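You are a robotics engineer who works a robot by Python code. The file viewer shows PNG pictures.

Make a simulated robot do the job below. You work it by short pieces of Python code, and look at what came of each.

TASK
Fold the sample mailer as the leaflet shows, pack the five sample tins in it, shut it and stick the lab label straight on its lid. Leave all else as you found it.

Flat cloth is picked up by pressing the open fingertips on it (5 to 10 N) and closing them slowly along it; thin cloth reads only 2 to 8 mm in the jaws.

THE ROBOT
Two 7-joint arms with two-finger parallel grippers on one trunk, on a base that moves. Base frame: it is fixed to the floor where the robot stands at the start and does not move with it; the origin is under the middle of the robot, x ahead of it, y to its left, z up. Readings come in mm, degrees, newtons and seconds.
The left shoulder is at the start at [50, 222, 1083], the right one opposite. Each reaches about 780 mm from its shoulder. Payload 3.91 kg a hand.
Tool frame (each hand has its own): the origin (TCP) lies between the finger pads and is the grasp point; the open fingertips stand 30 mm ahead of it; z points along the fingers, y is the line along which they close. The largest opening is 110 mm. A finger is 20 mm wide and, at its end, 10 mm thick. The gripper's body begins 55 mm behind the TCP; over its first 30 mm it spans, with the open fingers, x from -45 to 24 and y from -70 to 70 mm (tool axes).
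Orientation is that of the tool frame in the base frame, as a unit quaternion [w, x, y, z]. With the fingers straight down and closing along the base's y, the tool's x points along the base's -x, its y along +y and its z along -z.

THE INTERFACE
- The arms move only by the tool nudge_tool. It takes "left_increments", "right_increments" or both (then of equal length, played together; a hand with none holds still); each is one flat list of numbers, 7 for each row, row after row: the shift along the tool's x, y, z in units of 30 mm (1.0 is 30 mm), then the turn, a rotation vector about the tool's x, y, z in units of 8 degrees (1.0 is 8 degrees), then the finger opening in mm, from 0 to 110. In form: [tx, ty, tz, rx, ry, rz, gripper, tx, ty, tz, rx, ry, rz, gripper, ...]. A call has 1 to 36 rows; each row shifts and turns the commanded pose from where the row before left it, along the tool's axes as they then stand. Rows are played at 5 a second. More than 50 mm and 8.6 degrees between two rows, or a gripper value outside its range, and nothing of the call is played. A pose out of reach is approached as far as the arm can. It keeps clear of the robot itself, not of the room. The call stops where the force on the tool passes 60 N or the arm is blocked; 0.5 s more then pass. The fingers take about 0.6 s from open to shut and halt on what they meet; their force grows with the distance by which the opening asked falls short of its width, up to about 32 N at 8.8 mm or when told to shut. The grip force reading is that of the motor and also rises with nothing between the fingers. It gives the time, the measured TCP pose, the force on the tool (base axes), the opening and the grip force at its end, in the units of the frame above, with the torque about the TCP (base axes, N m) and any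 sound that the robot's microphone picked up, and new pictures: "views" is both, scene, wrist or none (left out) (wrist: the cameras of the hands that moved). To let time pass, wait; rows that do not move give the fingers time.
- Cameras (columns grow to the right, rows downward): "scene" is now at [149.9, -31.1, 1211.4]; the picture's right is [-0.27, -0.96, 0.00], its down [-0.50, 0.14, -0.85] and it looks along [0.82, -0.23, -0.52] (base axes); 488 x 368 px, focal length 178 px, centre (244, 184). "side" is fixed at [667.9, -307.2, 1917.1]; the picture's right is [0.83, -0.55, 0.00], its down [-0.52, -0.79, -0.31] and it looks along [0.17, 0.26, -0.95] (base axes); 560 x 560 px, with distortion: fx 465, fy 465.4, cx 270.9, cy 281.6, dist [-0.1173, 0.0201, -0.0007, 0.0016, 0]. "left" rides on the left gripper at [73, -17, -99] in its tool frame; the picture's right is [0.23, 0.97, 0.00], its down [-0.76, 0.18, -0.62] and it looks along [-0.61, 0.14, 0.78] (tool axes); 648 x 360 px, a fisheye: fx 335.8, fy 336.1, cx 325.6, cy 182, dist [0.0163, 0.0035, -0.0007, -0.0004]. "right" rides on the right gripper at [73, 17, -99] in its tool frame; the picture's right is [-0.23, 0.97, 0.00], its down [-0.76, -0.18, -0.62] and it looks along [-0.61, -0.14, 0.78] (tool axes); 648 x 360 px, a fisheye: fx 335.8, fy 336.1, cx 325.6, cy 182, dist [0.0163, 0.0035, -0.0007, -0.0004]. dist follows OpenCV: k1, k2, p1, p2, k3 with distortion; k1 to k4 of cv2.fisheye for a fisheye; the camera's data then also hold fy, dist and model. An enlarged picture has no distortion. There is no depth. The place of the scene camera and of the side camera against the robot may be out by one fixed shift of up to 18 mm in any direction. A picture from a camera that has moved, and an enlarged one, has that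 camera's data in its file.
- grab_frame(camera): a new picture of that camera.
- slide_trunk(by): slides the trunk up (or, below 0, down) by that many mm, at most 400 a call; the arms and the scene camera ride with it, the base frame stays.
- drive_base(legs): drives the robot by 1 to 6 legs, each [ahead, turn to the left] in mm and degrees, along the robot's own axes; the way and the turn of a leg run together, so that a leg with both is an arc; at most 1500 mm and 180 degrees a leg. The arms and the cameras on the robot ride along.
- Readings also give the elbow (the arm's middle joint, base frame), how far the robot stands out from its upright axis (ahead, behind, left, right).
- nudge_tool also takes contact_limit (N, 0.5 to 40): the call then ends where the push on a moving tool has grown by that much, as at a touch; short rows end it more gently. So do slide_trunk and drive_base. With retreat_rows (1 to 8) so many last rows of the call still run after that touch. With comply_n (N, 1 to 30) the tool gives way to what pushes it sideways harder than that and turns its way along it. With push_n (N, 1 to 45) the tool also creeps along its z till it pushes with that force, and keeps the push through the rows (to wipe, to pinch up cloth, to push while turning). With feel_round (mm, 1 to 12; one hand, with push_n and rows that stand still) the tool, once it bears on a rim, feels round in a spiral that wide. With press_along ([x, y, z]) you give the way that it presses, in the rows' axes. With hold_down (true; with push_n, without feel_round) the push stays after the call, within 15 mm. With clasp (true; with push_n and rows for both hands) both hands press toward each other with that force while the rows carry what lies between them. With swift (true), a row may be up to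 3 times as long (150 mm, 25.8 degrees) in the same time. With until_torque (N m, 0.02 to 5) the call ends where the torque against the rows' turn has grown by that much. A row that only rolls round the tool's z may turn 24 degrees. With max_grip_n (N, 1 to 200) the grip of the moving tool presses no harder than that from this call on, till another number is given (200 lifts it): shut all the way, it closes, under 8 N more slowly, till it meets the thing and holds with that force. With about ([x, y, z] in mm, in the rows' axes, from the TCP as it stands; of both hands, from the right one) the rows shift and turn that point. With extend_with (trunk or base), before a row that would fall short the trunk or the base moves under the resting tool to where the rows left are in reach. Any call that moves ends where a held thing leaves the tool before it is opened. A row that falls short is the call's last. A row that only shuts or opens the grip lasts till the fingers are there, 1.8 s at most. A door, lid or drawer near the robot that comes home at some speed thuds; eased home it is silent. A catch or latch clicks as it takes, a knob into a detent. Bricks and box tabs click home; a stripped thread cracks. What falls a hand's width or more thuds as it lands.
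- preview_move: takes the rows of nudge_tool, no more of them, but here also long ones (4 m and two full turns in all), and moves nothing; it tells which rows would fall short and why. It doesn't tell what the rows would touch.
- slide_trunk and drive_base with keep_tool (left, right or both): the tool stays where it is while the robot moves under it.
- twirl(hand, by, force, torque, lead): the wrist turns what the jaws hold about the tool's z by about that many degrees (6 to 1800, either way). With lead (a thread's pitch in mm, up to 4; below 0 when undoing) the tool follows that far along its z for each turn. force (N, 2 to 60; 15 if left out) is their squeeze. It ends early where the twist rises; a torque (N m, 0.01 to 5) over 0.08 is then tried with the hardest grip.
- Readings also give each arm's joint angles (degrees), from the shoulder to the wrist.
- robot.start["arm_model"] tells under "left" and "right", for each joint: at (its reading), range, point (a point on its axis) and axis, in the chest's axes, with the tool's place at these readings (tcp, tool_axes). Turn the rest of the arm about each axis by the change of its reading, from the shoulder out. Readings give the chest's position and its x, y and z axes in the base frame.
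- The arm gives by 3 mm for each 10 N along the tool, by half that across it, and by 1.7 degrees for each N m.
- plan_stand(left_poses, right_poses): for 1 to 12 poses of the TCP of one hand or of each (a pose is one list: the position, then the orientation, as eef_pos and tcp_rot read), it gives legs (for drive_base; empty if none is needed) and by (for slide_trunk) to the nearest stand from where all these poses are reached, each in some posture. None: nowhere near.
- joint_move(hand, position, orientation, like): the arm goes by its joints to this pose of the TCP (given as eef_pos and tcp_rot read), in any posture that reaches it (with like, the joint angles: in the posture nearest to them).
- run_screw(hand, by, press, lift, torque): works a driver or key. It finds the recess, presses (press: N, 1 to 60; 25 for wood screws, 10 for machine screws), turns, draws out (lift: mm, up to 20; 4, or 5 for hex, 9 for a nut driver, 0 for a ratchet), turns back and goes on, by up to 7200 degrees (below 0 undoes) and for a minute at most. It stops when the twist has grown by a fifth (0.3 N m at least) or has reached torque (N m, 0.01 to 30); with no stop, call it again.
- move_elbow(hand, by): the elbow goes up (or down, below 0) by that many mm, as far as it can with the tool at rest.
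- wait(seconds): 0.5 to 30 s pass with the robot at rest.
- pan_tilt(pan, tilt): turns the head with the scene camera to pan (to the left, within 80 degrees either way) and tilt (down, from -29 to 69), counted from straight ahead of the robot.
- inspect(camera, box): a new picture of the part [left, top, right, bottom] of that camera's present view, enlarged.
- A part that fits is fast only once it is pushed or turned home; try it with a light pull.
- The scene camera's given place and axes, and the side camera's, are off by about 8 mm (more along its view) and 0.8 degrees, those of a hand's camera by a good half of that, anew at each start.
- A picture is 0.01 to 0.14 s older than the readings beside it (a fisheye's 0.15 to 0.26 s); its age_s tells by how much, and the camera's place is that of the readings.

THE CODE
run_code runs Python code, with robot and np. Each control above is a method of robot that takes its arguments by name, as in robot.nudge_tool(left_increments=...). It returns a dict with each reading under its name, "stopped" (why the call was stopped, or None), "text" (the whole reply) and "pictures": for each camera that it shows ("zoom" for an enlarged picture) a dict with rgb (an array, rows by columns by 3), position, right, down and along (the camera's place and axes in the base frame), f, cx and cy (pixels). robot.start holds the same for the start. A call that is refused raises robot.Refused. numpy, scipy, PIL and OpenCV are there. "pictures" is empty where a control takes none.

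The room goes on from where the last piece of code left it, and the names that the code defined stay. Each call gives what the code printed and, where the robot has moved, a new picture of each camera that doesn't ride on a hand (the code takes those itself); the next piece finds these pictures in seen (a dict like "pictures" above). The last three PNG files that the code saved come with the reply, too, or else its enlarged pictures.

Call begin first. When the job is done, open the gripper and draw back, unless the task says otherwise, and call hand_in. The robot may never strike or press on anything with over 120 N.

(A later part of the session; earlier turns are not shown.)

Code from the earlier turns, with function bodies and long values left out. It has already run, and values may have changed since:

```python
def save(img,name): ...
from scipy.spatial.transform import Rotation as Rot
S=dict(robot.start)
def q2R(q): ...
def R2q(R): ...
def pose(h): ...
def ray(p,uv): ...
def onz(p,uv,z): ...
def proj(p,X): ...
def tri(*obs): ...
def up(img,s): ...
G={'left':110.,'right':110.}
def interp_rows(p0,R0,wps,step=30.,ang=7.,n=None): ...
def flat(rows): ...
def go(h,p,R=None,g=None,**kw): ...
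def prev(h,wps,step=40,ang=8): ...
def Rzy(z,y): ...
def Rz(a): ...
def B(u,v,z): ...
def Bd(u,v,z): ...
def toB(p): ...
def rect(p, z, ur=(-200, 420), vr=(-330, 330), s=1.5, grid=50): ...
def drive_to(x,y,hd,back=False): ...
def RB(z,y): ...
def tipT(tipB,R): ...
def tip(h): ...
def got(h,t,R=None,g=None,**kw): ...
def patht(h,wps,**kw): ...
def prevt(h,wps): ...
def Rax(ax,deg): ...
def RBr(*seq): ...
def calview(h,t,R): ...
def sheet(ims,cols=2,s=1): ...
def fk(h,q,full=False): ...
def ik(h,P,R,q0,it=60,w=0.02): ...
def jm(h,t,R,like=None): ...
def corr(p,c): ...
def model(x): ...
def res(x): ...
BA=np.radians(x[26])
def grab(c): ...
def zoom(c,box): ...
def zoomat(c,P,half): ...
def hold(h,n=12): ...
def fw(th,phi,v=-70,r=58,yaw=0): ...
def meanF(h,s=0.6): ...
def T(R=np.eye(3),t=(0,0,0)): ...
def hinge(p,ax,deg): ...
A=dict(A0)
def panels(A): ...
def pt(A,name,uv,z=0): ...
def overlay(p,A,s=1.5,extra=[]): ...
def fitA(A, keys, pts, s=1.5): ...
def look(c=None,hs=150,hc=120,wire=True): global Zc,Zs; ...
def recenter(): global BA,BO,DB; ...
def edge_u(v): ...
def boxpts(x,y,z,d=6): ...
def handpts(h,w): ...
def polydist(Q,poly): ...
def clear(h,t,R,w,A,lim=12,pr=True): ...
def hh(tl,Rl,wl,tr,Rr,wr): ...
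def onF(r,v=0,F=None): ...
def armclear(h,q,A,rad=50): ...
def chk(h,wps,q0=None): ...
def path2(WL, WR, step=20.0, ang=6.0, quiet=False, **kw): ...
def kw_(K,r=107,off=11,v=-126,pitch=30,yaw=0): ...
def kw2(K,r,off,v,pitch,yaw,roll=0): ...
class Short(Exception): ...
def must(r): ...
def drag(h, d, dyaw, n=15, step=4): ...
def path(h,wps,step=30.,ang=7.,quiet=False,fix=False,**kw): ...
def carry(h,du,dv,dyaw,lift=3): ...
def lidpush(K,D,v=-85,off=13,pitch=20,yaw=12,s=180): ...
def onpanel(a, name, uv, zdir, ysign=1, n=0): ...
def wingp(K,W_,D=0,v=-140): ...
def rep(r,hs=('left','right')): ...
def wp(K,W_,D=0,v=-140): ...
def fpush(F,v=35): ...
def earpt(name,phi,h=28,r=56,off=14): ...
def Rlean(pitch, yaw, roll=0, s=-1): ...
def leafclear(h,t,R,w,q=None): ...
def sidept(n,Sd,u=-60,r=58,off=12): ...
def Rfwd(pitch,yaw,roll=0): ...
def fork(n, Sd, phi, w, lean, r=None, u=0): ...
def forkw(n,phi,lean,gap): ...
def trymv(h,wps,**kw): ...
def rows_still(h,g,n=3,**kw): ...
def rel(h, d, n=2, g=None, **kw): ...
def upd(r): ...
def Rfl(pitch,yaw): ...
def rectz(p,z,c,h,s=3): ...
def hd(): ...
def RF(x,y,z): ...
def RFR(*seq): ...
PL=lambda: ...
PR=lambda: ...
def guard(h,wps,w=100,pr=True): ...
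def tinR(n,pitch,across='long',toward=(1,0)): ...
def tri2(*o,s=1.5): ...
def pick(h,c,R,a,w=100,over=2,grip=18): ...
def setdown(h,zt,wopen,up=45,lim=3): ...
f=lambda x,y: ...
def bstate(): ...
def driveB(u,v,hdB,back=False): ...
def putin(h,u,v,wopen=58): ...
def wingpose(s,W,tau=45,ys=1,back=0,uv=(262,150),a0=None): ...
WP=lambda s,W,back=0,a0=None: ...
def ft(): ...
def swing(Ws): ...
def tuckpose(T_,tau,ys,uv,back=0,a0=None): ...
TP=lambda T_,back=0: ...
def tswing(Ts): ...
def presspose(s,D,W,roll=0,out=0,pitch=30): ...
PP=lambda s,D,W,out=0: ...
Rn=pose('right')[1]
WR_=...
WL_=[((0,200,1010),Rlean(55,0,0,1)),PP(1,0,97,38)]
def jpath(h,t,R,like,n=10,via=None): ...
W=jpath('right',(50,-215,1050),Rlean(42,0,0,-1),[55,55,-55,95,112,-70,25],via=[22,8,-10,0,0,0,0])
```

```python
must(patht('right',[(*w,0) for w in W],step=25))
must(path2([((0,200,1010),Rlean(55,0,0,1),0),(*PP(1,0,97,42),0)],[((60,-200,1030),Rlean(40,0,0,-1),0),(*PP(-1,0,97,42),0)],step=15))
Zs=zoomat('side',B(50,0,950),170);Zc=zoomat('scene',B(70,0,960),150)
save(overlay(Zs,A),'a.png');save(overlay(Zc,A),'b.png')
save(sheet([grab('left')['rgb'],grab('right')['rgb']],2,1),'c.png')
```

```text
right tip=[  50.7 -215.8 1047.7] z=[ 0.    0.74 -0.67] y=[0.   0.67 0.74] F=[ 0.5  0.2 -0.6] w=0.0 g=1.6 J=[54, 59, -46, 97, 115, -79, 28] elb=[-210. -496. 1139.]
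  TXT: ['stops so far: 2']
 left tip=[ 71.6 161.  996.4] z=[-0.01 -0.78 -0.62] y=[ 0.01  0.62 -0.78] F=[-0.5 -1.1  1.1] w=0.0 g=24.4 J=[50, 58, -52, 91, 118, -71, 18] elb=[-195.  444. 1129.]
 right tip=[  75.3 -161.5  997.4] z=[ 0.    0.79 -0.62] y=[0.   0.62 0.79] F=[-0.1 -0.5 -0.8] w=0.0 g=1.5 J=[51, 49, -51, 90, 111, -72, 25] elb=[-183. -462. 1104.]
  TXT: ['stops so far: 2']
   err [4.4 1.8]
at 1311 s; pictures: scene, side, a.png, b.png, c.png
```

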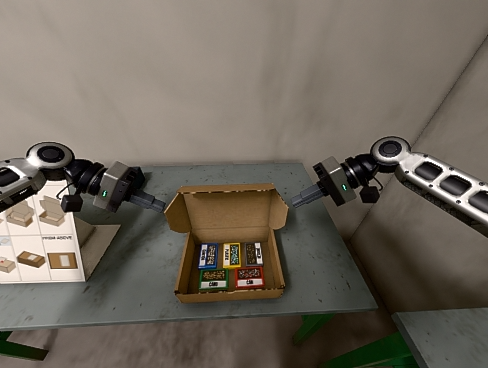

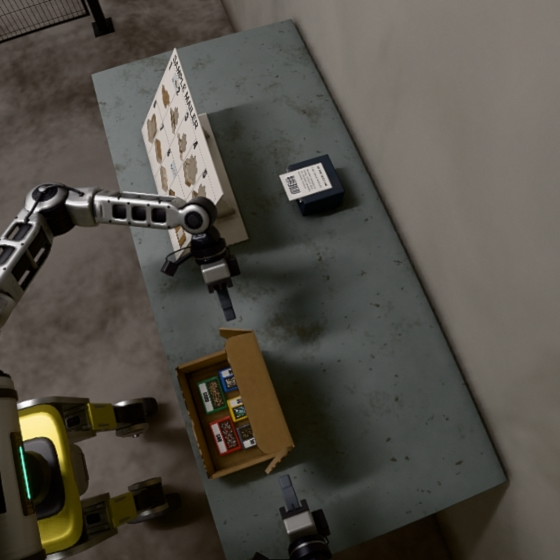

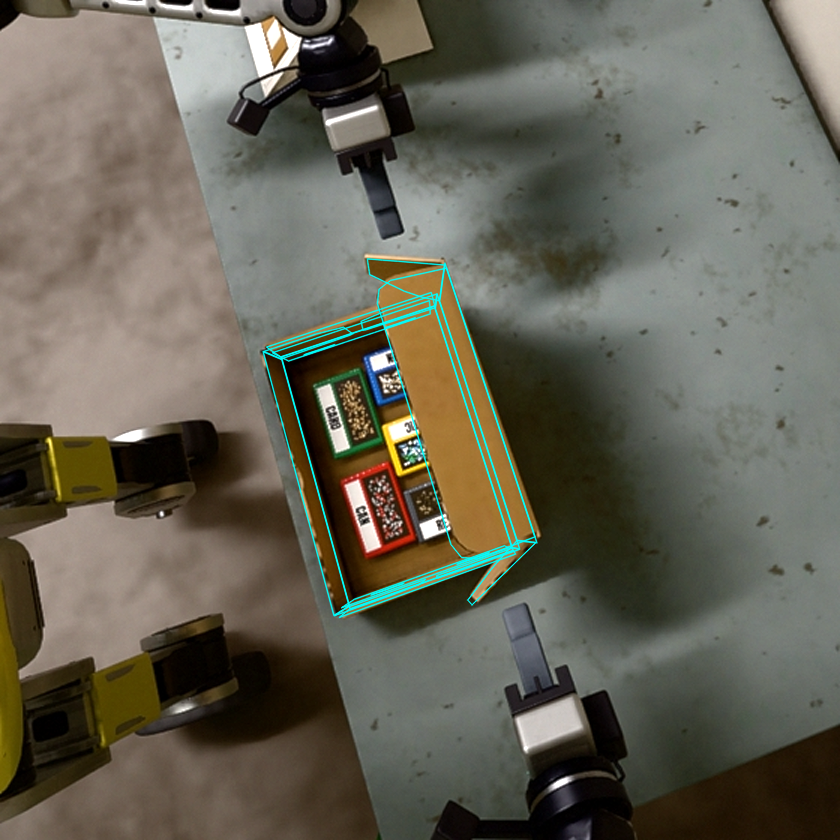

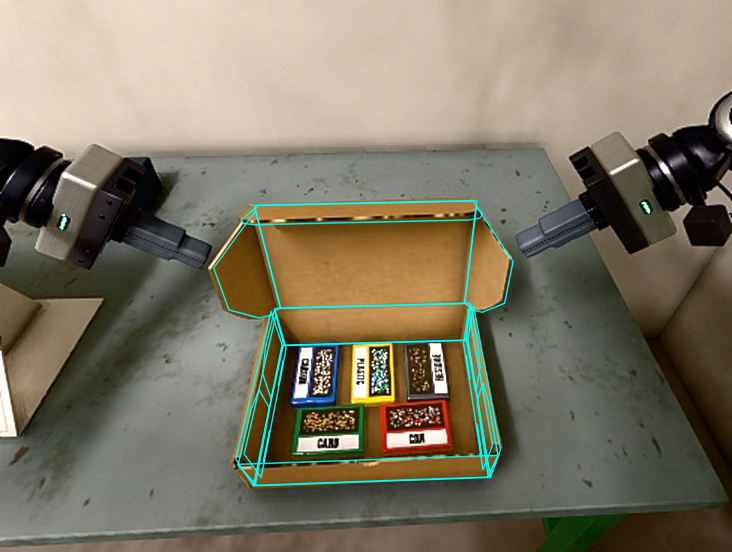

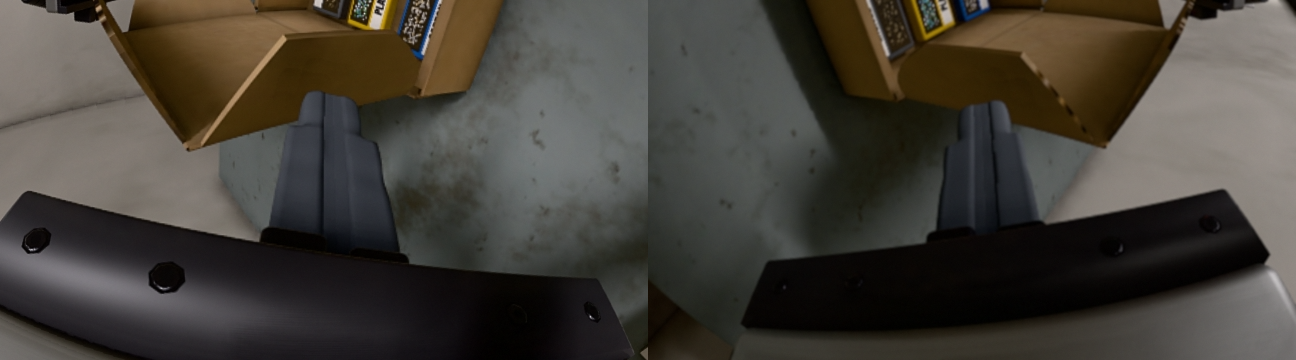

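```python
A.update(T=66,dv=0.7)
path2([(*PP(1,0,97,30),0)],[(*PP(-1,0,97,30),0)],step=8,quiet=True)
path2([(*PP(1,0,97,12),0)],[(*PP(-1,0,97,12),0)],step=4,quiet=True);ft()
path2([(*PP(1,0,97,0),0)],[(*PP(-1,0,97,0),0)],step=3,quiet=True);ft()
Zs=zoomat('side',B(50,0,950),150);Zc=zoomat('scene',B(70,0,960),130)
a=dict(A,WL=97,WR=97)
save(overlay(Zs,a),'a.png');save(overlay(Zc,a),'b.png');save(overlay(Zc,None),'c.png')
```

```text
left tip [ 78.8 132.8 995.4] F [-0.9  0.7  0.2] M [-0.02 -0.01 -0.01] w 0.0
   right tip [  75.1 -132.2  996.9] F [-0.  -0.2 -0.7] M [-0.03 -0.01 -0.02] w 0.0
   left tip [ 73.4 122.  996.2] F [-0.7  3.4 -0.7] M [0.05 0.   0.05] w 0.0
   right tip [  76.  -120.   995.3] F [-0.8 -2.7  1.2] M [-0.03 -0.03 -0.02] w 0.0
at 1316 s; pictures: scene, side, a.png, b.png, c.png
```

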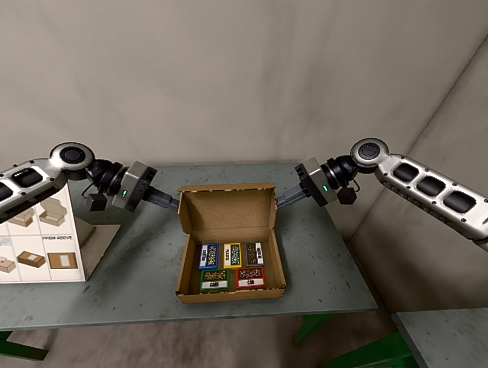

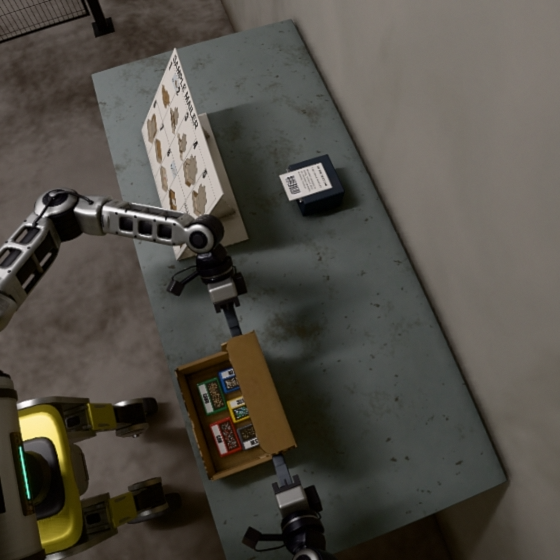

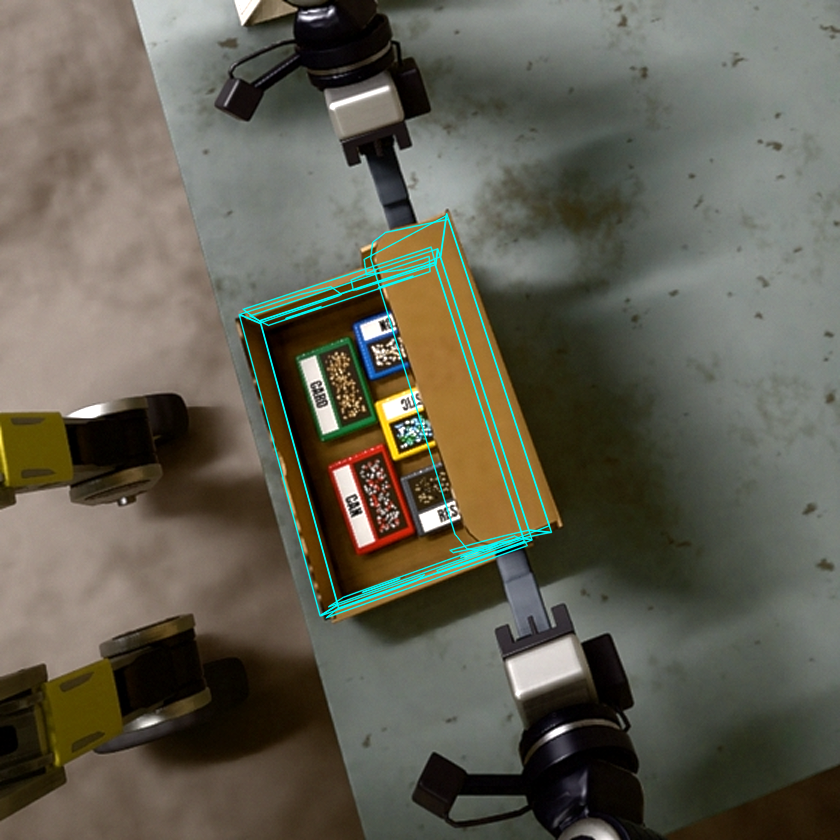

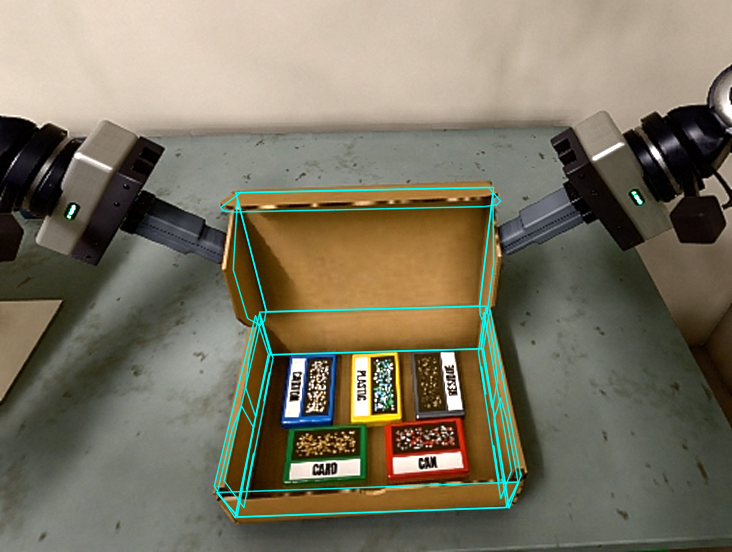

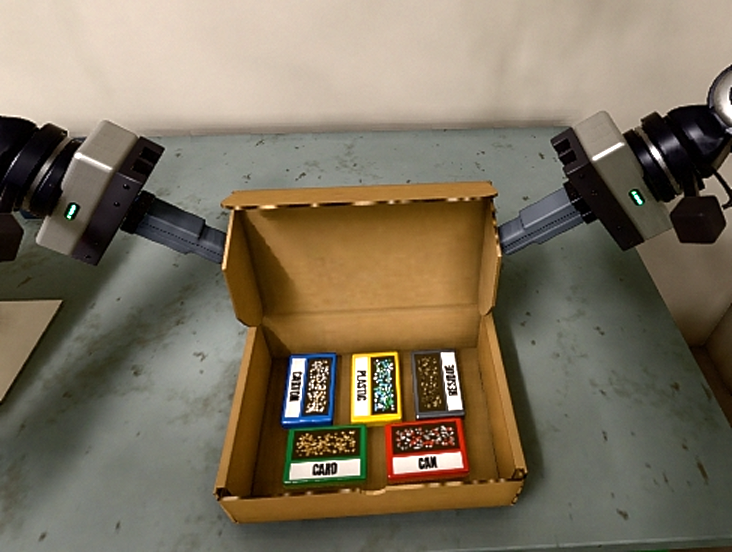

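```python
A.update(WL=90,WR=90)
fitA(A,['du','dv','yaw','D','WL','WR'],[(Zs,'F',(-157.5,123),(239,316)),(Zs,'F',(-157.5,-123),(326,617)),(Zs,'D',(318,115.5),(447,211)),(Zs,'D',(318,-115.5),(560,524)),
 (Zc,'F',(-157.5,123),(219,497)),(Zc,'F',(-157.5,-123),(523,479)),(Zc,'WL',(288,182),(222,268)),(Zc,'WR',(288,-182),(500,257)),(Zs,'WL',(288,182),(362,251))])
save(overlay(Zs,A),'a.png');save(overlay(Zc,A),'b.png')
print(tip('left'),PP(1,A['D'],A['WL'])[0],tip('right'),PP(-1,A['D'],A['WR'])[0])
```

```text
{'du': 6.8, 'dv': 0.1, 'yaw': 1.4, 'D': -1.4, 'WL': 91.3, 'WR': 91.2} res [-1.7  1.6 -0.9  0.1  0.1 -0.6 -0.1  1.   0.  -0.9 -2.  -1.3  1.4  0.1 -0.  -0.5 -0.6 -0.8]
[ 73.38 122.02 996.25] [ 76.34 124.36 996.25] [  76.02 -119.96  995.29] [  81.95 -120.67  996.25]
at 1316 s; pictures: a.png, b.png
```

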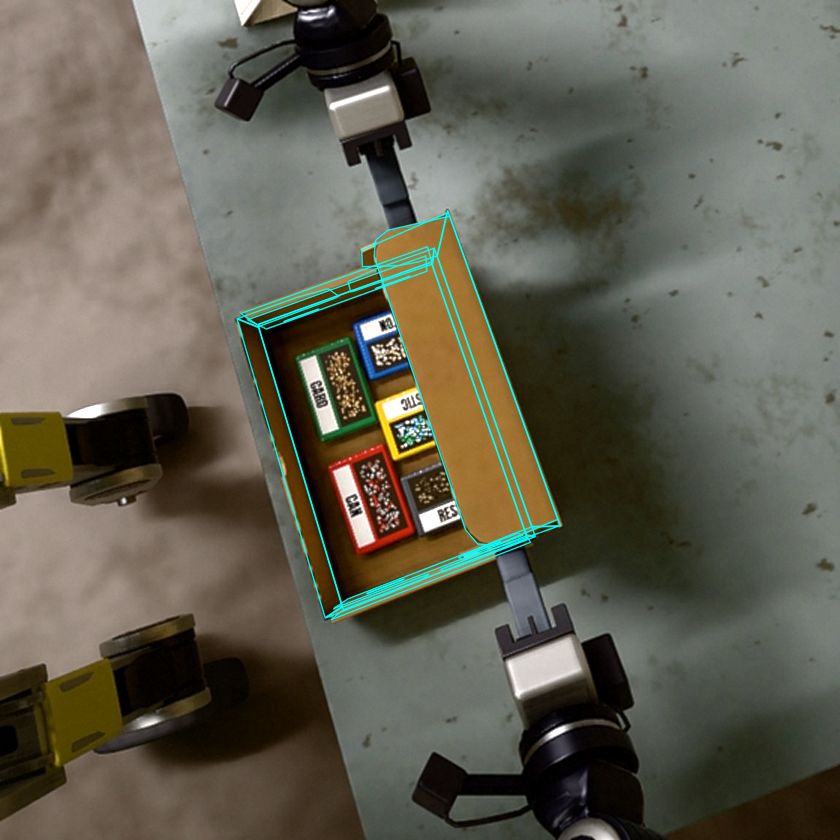

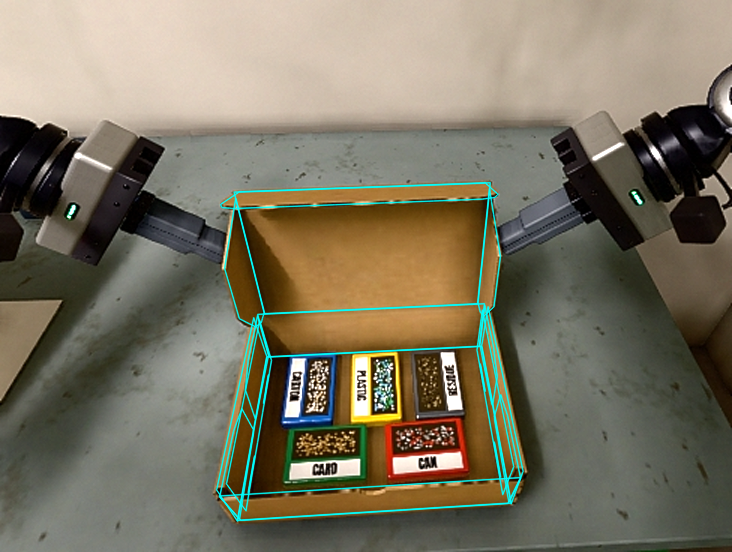

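```python
def rows2(dl,dr,**kw):
    # lists of shifts (box axes) of the commanded poses
    Rl,Rr=pose('left')[1],pose('right')[1]
    L=[[*(Rl.T@Bd(*d)/30),0,0,0,G['left']] for d in dl];R_=[[*(Rr.T@Bd(*d)/30),0,0,0,G['right']] for d in dr]
    r=upd(robot.nudge_tool(left_increments=flat(L),right_increments=flat(R_),**kw))
    if r['stopped']: print(r['stopped'])
    return r
rows2([(0,-1.5,0)]*2,[(0,1.5,0)]*2);ft()
MD0=panels(A)['D'][0]
CP={h:np.linalg.inv(MD0)@np.r_[tip(h)+10*np.array([0,-s*np.sin(np.radians(38)),np.cos(np.radians(38))]),1] for h,s in(('left',1),('right',-1))}
print(CP)
def lidarc(D1,n):
    Ds=np.linspace(A['D'],D1,n+1);P={h:np.array([(panels(dict(A,D=d))['D'][0]@CP[h])[:3] for d in Ds]) for h in CP}
    r=rows2(np.diff(P['left'],axis=0),np.diff(P['right'],axis=0));A['D']=float(D1);ft();return r
A.update(WL=96,WR=96)
lidarc(12,7);lidarc(27,8)
def look2(c=(30,0,920),hs=150,hc=130):
    global Zs,Zc
    Zs=zoomat('side',B(*c),hs);Zc=zoomat('scene',B(*c),hc)
    save(overlay(Zs,A),'a.png');save(overlay(Zc,A),'b.png');save(overlay(Zc,None),'c.png')
look2()
```

```text
left tip [ 74.9 118.5 994.9] F [1.5 3.3 0.7] M [0.03 0.01 0.03] w 0.0
   right tip [  77.6 -116.6  995.2] F [ 0.3 -2.4  0.2] M [-0.08  0.01 -0.02] w 0.0
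{'left': array([281.55, 110.53,  29.4 ,   1.  ]), 'right': array([ 281.49, -112.23,   32.14,    1.  ])}
   left tip [ 46.4 117.7 989.1] F [1.3 2.7 2.6] M [-0.05 -0.01  0.06] w 0.0
   right tip [  48.6 -116.7  986.4] F [-2.2 -1.9  2.1] M [0.05 0.01 0.  ] w 0.0
   left tip [ 17.8 117.4 972.5] F [0.9 1.9 1.2] M [-0.04 -0.02  0.01] w 0.0
   right tip [  18.  -118.1  971.3] F [ 0.4 -1.9  1.8] M [ 0.05  0.   -0.02] w 0.0
at 1322 s; pictures: scene, side, a.png, b.png, c.png
```

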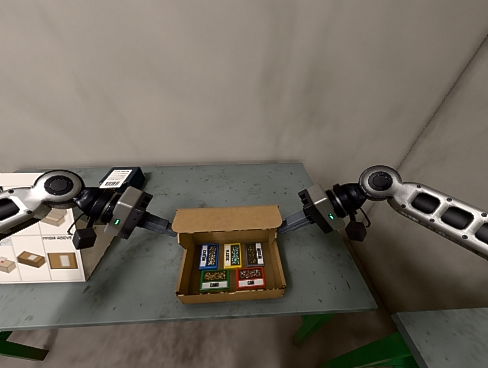

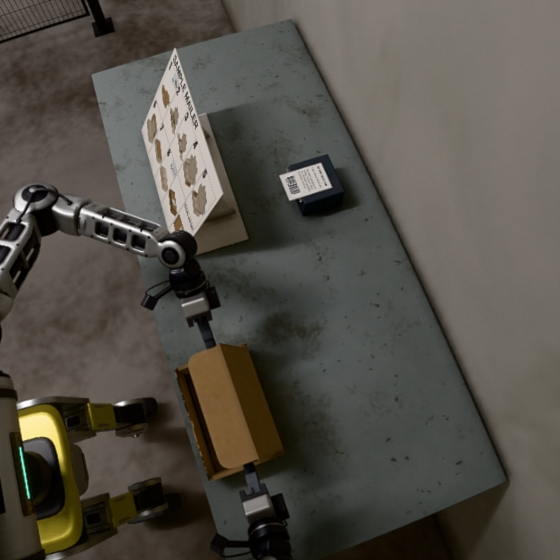

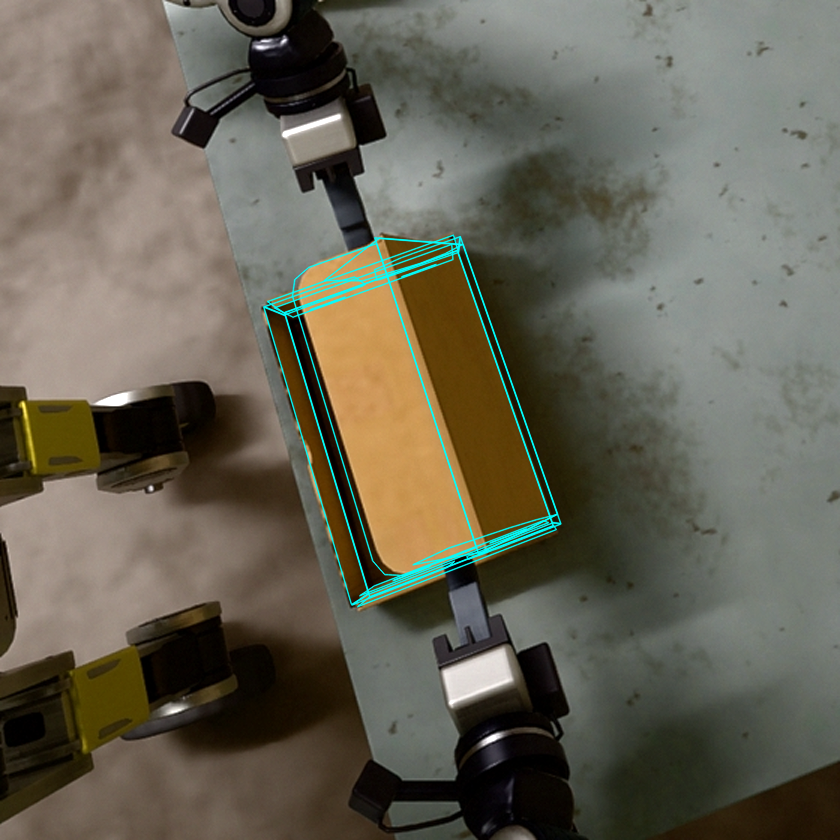

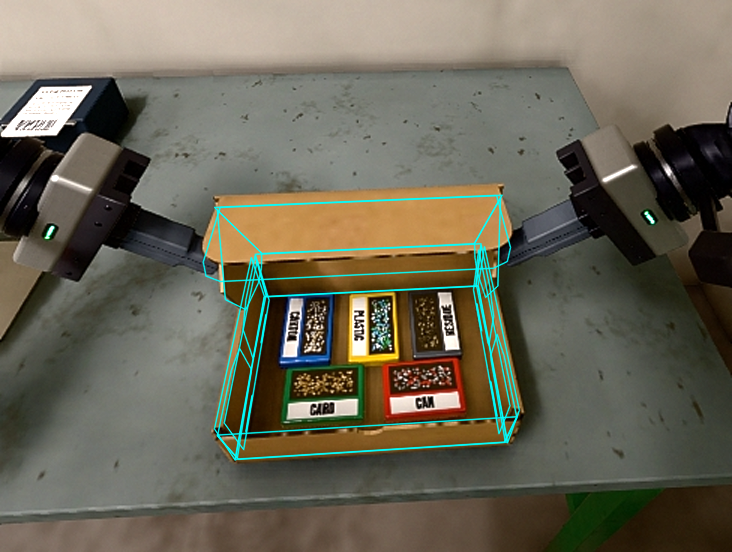

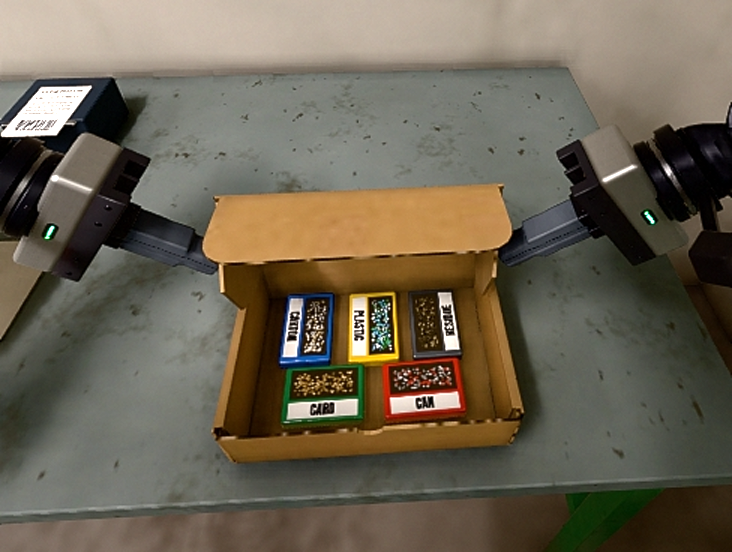

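```python
def fitlid(zs,zc,keys=('D','T')):
    pts=[(Zs,)+x for x in zs]+[(Zc,)+x for x in zc];fitA(A,list(keys),pts)
Dcmd=A['D']
fitlid([('D',(318,115.5),(383,235)),('D',(318,-115.5),(487,546))],[('D',(318,115.5),(215,197)),('D',(318,-115.5),(503,184)),('T',(387,0),(357,258)),('WL',(288,182),(220,291)),('WR',(288,-182),(497,277))],('D','T','WL','WR'))
def contact():
    M=np.linalg.inv(panels(A)['D'][0])
    return {h:M@np.r_[tip(h)+10*np.array([0,-s*np.sin(np.radians(38)),np.cos(np.radians(38))]),1] for h,s in(('left',1),('right',-1))}
print(contact())
rows2([(0,-1,0)]*2,[(0,1,0)]*2);ft()
CP=contact()
lidarc(A['D']+16,6)
look2()
```

```text
{'D': 24.2, 'T': 64.1, 'WL': 92.9, 'WR': 96.0} res [ 0.1 -1.1  0.6  2.6  0.2  0.5 -1.8  1.2  0.2 -0.  -0.  -0.2  0.  -0.2]
{'left': array([280.54, 110.89,  34.44,   1.  ]), 'right': array([ 281.18, -112.25,   39.8 ,    1.  ])}
   left tip [ 16.7 115.5 973. ] F [0.6 2.5 0.3] M [ 0.01 -0.02  0.06] w 0.0
   right tip [  18.4 -115.3  970.8] F [ 1.  -2.3  0.5] M [ 0.01 -0.04 -0.02] w 0.0
   left tip [ -8.5 114.9 947.7] F [-0.7  1.3  0.8] M [-0.01  0.02  0.01] w 0.0
   right tip [  -7.3 -114.   943.2] F [ 0.5 -1.3  1. ] M [ 0.01 -0.07 -0.06] w 0.0
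at 1326 s; pictures: scene, side, a.png, b.png, c.png
```

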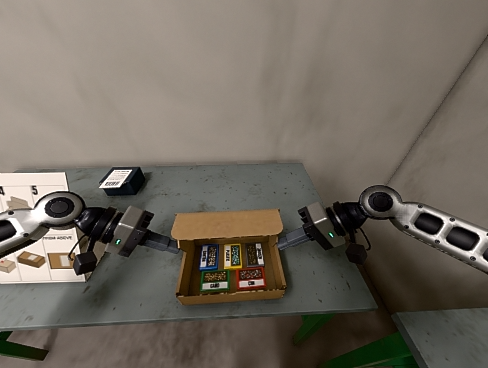

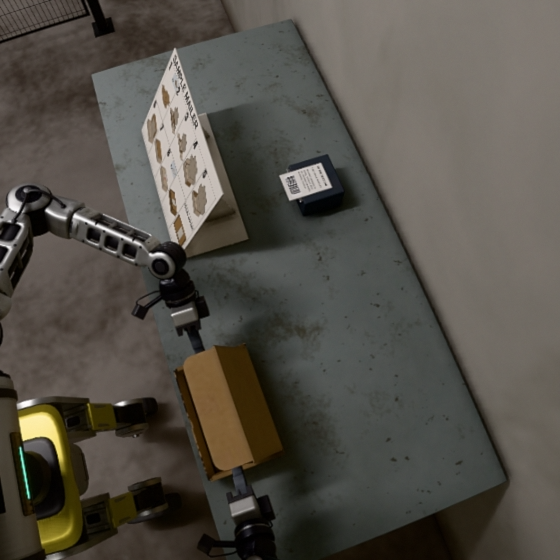

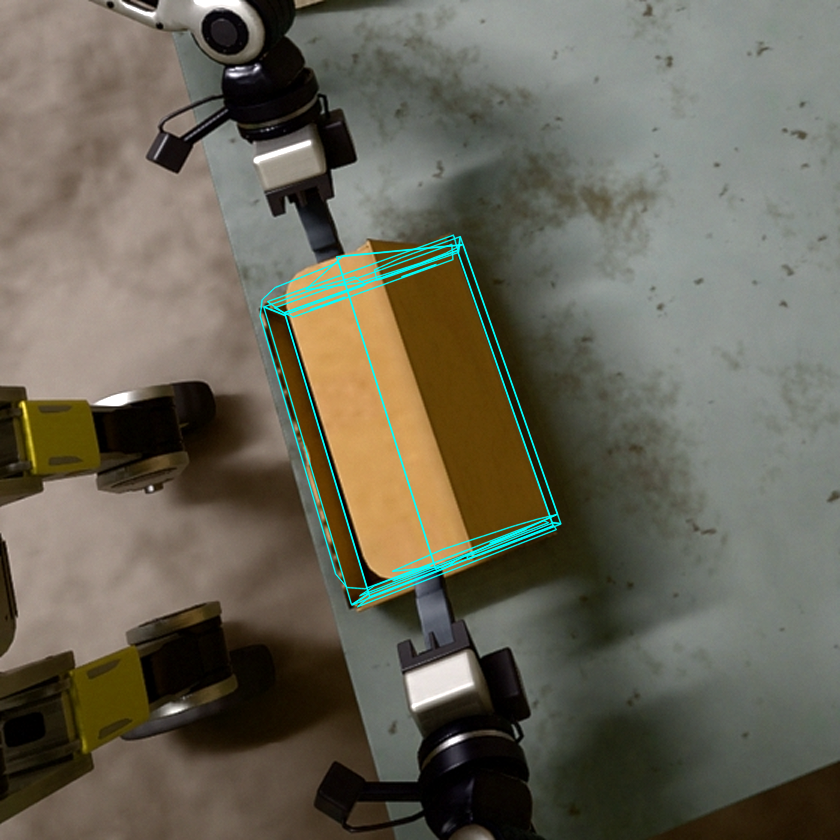

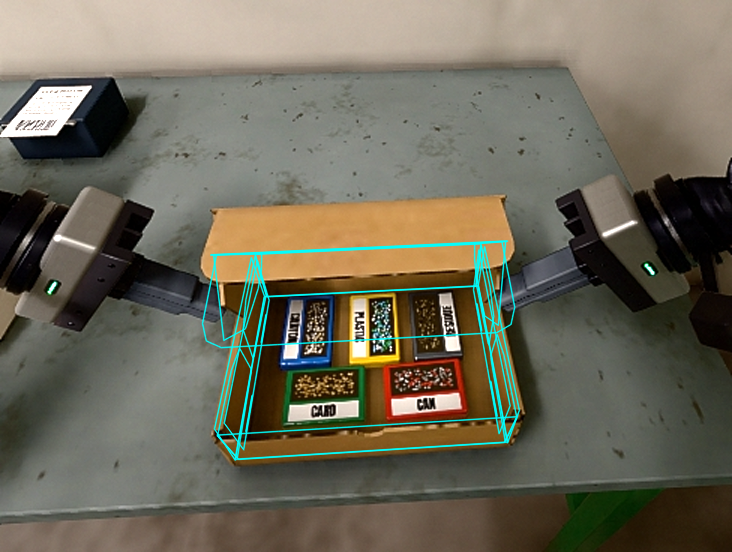

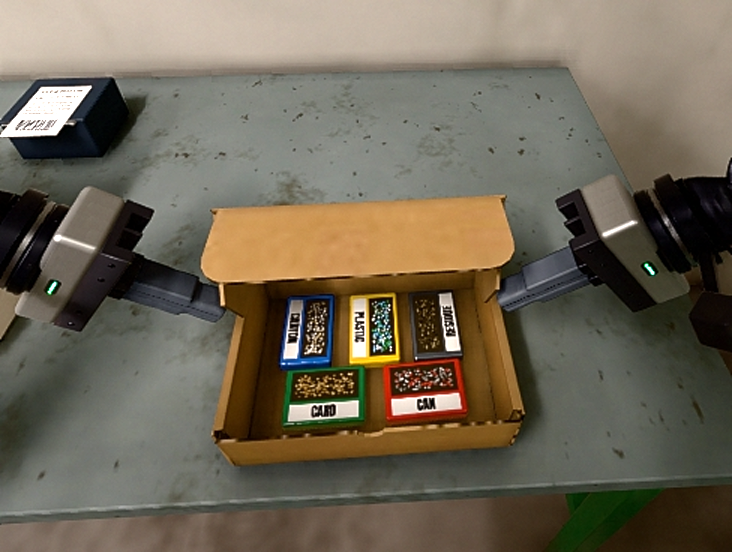

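```python
A['D']=29.;CP=contact();print(CP)
lidarc(2,12)
rows2([(0,6,0)]*7,[(0,-6,0)]*7)
A.update(WL=68,WR=68,D=2,T=65)
look2((50,0,950))
def corner(s,D,W=96,g=28,psi=25,tilt=30,along=283,out=0,xs=1,a0=None):
    # lid frame: x along the lid, y to the left, z toward the inside of the box
    M=panels(dict(A if a0 is None else a0,D=D))['D'][0];ps,ti=np.radians(psi),np.radians(tilt)
    z0=np.array([0,-s*np.cos(ps),np.sin(ps)]);y=np.array([0,s*np.sin(ps),np.cos(ps)])
    z=z0*np.cos(ti)+np.array([-1,0,0])*np.sin(ti)
    r1=g/np.cos(ps);x=np.cross(y,z)
    lead=10*x*np.sign(x@z0)
    C=np.array([along,s*(117+(r1-1.5)/np.tan(np.radians(W))),r1-1.5])
    t=C-y*g/2-lead-out*z0
    return (M@np.r_[t,1])[:3],Rz(BA)@Rzy(M[:3,:3]@z,xs*M[:3,:3]@y)
for h,s in(('left',1),('right',-1)):
    for xs in(1,-1):
        print(h,xs,'cam',np.round((Rz(BA).T@corner(s,0,xs=xs)[1])[:,0],2))
        guard(h,[corner(s,0,out=45,xs=xs)]+[corner(s,D,xs=xs) for D in(0,22,44,66)])
```

```text
{'left': array([271.54, 108.94,  58.49,   1.  ]), 'right': array([ 269.15, -107.55,   64.03,    1.  ])}
   left tip [ 39.3 113.3 985.3] F [-0.9  0.1 -0.4] M [ 0.04  0.   -0.04] w 0.0
   right tip [  37.1 -114.6  985. ] F [-0.  -0.3 -0.1] M [ 0.   -0.01 -0.03] w 0.0
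left 1 cam [-0.14 -0.46  0.88]
   [104. 156. 993.] [  66   35  -65   46  128 -102   81] e 0 elb [ -97.  354. 1134.]
   [ 86. 115. 994.] [ 63  38 -65  59 129 -94  88] e 0 elb [-108.  364. 1125.]
   [ 43. 114. 983.] [ 54  54 -61  90 122 -73  81] e 0 elb [-170.  428. 1125.]
   [  6. 113. 957.] [ 43  66 -60 111 113 -50  70] e 0 elb [-229.  464. 1134.]
   [-17. 112. 919.] [ 29  72 -62 120 104 -24  53] e 0 elb [-269.  479. 1139.]
   margins [95 58 82 24 35 13 84] min elbow z 1123 max elbow u -97 leaflet 18 forearm-lid 120
left -1 cam [ 0.14  0.46 -0.88]
   [104. 156. 993.] [  60   32  -47   46  114 -108  -96] e 0 elb [-100.  341. 1110.]
   [ 86. 115. 994.] [  55   33  -46   59  116 -101  -88] e 0 elb [-113.  347. 1093.]
   [ 43. 114. 983.] [ 42  47 -40  90 111 -83 -94] e 0 elb [-179.  407. 1079.]
   [  6. 113. 957.] [  25   58  -35  111  103  -62 -106] e 0 elb [-246.  446. 1082.]
   [-17. 112. 919.] [   5   64  -32  120   94  -37 -124] e 0 elb [-300.  464. 1090.]
   margins [71 55 97 24 41  7 48] min elbow z 1078 max elbow u -100 leaflet 3 forearm-lid 120
right 1 cam [ 0.16 -0.45 -0.88]
   [ 111. -151.  993.] [  65   20  -48   35  110 -109  -99] e 0 elb [ -83. -334. 1120.]
   [  92. -110.  994.] [  60   21  -47   50  111 -103  -89] e 0 elb [ -98. -343. 1097.]
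   [  48. -111.  983.] [ 46  36 -43  85 105 -86 -92] e 0 elb [-160. -410. 1066.]
   [  12. -112.  957.] [  31   46  -39  107   96  -67 -102] e 0 elb [-225. -451. 1051.]
   [ -12. -113.  919.] [  14   52  -37  117   84  -46 -119] e 0 elb [-289. -471. 1044.]
   margins [80 43 98 27 47  6 53] min elbow z 1044 max elbow u -83 leaflet 481 forearm-lid 120
right -1 cam [-0.16  0.45  0.88]
   [ 111. -151.  993.] [  69   22  -64   35  123 -105   79] e 0 elb [ -81. -344. 1135.]
   [  92. -110.  994.] [ 65  25 -63  50 124 -97  88] e 0 elb [ -93. -358. 1120.]
   [  48. -111.  983.] [ 56  42 -60  85 117 -76  84] e 0 elb [-151. -433. 1106.]
   [  12. -112.  957.] [ 45  54 -59 107 105 -56  75] e 0 elb [-210. -475. 1100.]
   [ -12. -113.  919.] [ 32  61 -60 117  92 -33  62] e 0 elb [-259. -495. 1095.]
   margins [98 45 83 27 40 10 84] min elbow z 1095 max elbow u -81 leaflet 481 forearm-lid 120
at 1331 s; pictures: scene, side, a.png, b.png, c.png
```

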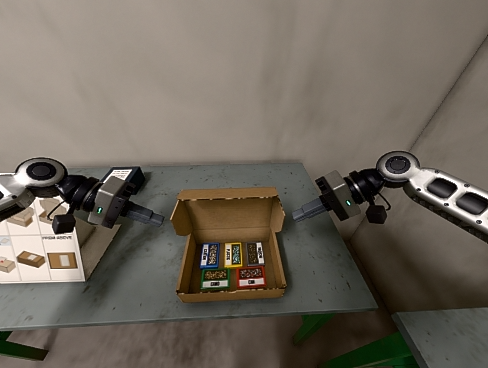

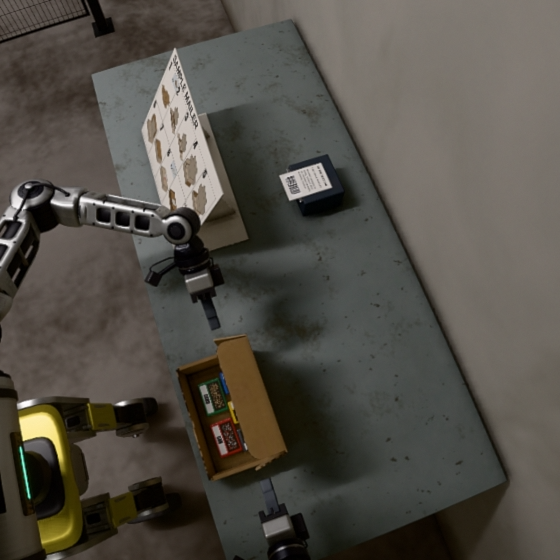

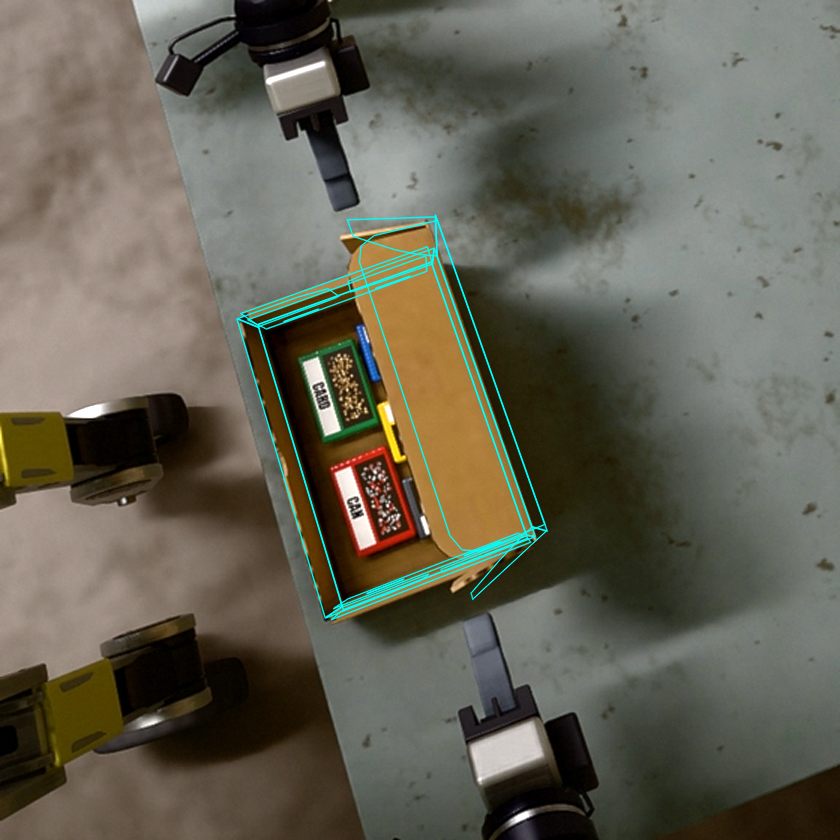

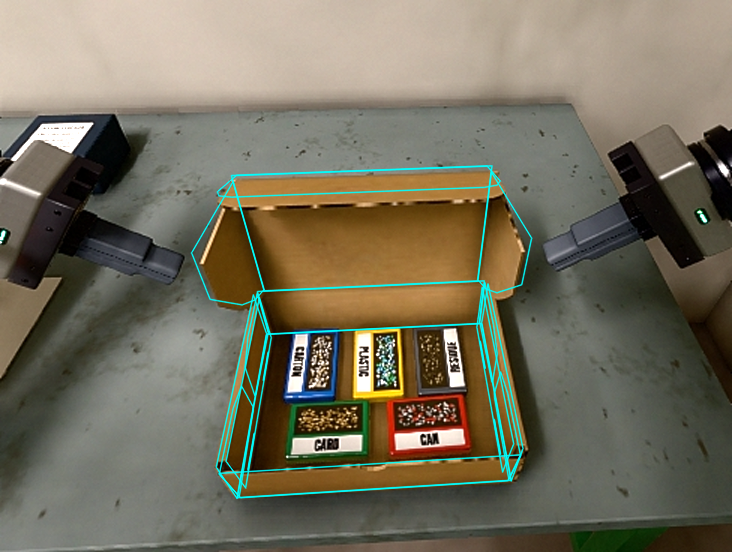

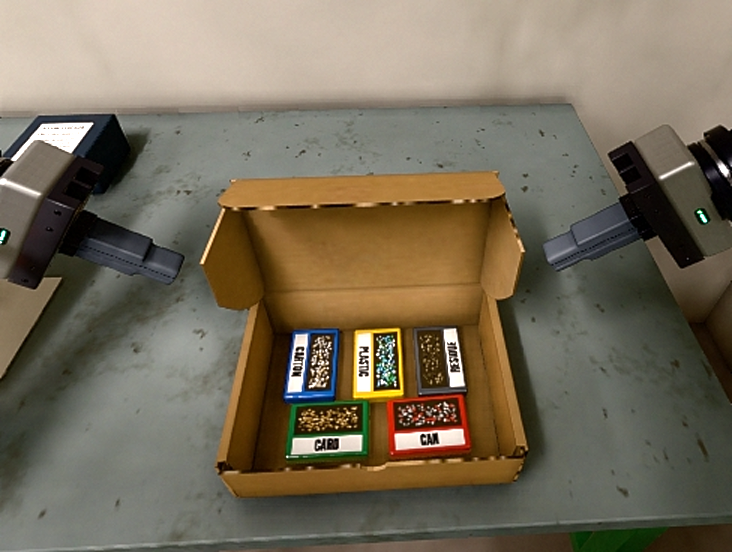

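```python
fitlid([('D',(318,115.5),(427,224)),('D',(318,-115.5),(535,534)),('WL',(288,182),(342,238)),('WR',(288,-182),(453,589))],[('D',(318,115.5),(230,181)),('D',(318,-115.5),(496,173)),('T',(387,0),(360,203)),('WL',(288,182),(202,264)),('WR',(288,-182),(523,252))],('D','T','WL','WR'))
CO=lambda s,D,out=0,W=95:corner(s,D,W=W,out=out,xs=s,tilt=35)
D0=A['D']
for h,s in(('left',1),('right',-1)):
    guard(h,[CO(s,D0,35)]+[CO(s,D) for D in(D0,25,45,66)])
    clear(h,*CO(s,D0,35),28,A,lim=15)
    for D in(D0,66): clear(h,*CO(s,D),28,dict(A,D=D,WL=95,WR=95),lim=15)
    t0,R0=tip(h),pose(h)[1];t1,R1=CO(s,D0,35);rv=Rot.from_matrix(R0.T@R1).as_rotvec()
    for f in(.25,.5,.75):
        Rf=R0@Rot.from_rotvec(rv*f).as_matrix();P_=tipT(t0,R0)*(1-f)+tipT(t1,R1)*f
        clear(h,toB(P_+30*Rf[:,2]),Rf,28*f,A,lim=15)
```

```text
{'D': 5.0, 'T': 64.4, 'WL': 77.7, 'WR': 76.9} res [-2.  -3.9  0.1  0.8 -2.1 -0.1  0.6  0.1 -0.9  0.2 -1.8 -1.1 -0.8  0.   0.2  0.1 -0.9 -1.4]
   [ 90. 148. 994.] [ 65  42 -64  63 125 -93  85] e 0 elb [-119.  384. 1136.]
   [ 76. 116. 994.] [ 63  43 -65  71 124 -88  90] e 0 elb [-122.  386. 1131.]
   [ 37. 115. 981.] [ 55  57 -62  98 116 -68  85] e 0 elb [-181.  438. 1134.]
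   [  5. 114. 956.] [ 44  68 -62 116 105 -46  77] e 0 elb [-235.  469. 1144.]
   [-18. 113. 920.] [ 32  74 -67 124  85 -19  71] e 0 elb [-270.  482. 1148.]
   margins [98 65 80 20 39 22 82] min elbow z 1130 max elbow u -119 leaflet 39 forearm-lid 125
   clear left [ 90. 148. 994.] []
   clear left [ 76. 116. 994.] [('fing', 'D', -1), ('fing', 'WL', 0)]
   clear left [-18. 113. 920.] [('fing', 'D', -1), ('fing', 'WL', 0)]
   clear left [ 51. 155. 985.] []
   clear left [ 64. 153. 987.] []
   clear left [ 77. 150. 990.] []
   [  97. -143.  994.] [ 66  30 -63  56 120 -95  85] e 0 elb [-102. -383. 1130.]
   [  82. -112.  994.] [ 65  31 -63  64 120 -90  91] e 0 elb [-106. -385. 1122.]
   [  43. -113.  981.] [ 56  45 -61  93 111 -72  88] e 0 elb [-160. -445. 1112.]
   [  10. -114.  956.] [ 46  56 -61 112  98 -52  82] e 0 elb [-214. -482. 1109.]
   [ -12. -114.  920.] [ 33  62 -64 121  77 -28  76] e 0 elb [-260. -500. 1104.]
   margins [99 53 83 23 44 20 81] min elbow z 1104 max elbow u -102 leaflet 482 forearm-lid 125
   clear right [  97. -143.  994.] []
   clear right [  82. -112.  994.] [('fing', 'D', -1), ('fing', 'WR', 0)]
   clear right [ -12. -114.  920.] [('fing', 'D', -1), ('fing', 'WR', 0)]
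   clear right [  54. -154.  985.] []
   clear right [  69. -151.  987.] []
   clear right [  83. -147.  990.] []
at 1331 s; pictures: none, as the robot has not moved
```

```python
must(path2([(*CO(1,D0-1.5,35),28)],[(*CO(-1,D0-1.5,35),28)],step=15))
path2([(*CO(1,D0-1.5,33),28)],[(*CO(-1,D0-1.5,33),28)],step=15,quiet=True)
path2([(*CO(1,D0-1.5,12),28)],[(*CO(-1,D0-1.5,12),28)],step=4,quiet=True);ft()
look2((70,0,970),150,130)
save(sheet([grab('left')['rgb'],grab('right')['rgb']],2,1),'b.png')
```

```text
left tip=[ 92.2 147.  995.5] z=[-0.34 -0.75 -0.57] y=[-0.92  0.4   0.02] F=[-0.1  0.2 -0.7] w=28.2 g=0.1 J=[66, 41, -65, 60, 125, -95, 86] elb=[-114.  380. 1135.]
 right tip=[  99.6 -141.1  994. ] z=[-0.37  0.74 -0.57] y=[ 0.9   0.44 -0.  ] F=[ 0.  -0.1 -0.9] w=28.2 g=0.0 J=[66, 29, -62, 54, 120, -96, 86] elb=[ -99. -377. 1127.]
  TXT: ['stops so far: 2']
   err [2.  2.1]
   left tip [ 85.2 128.5 994.1] F [-0.8 -0.4  0.7] M [ 0.    0.03 -0.01] w 28.2
   right tip [  90.9 -123.1  993.7] F [-0.   0.5  0.2] M [ 0.03 -0.   -0.01] w 28.2
at 1337 s; pictures: scene, side, a.png, c.png, b.png
```

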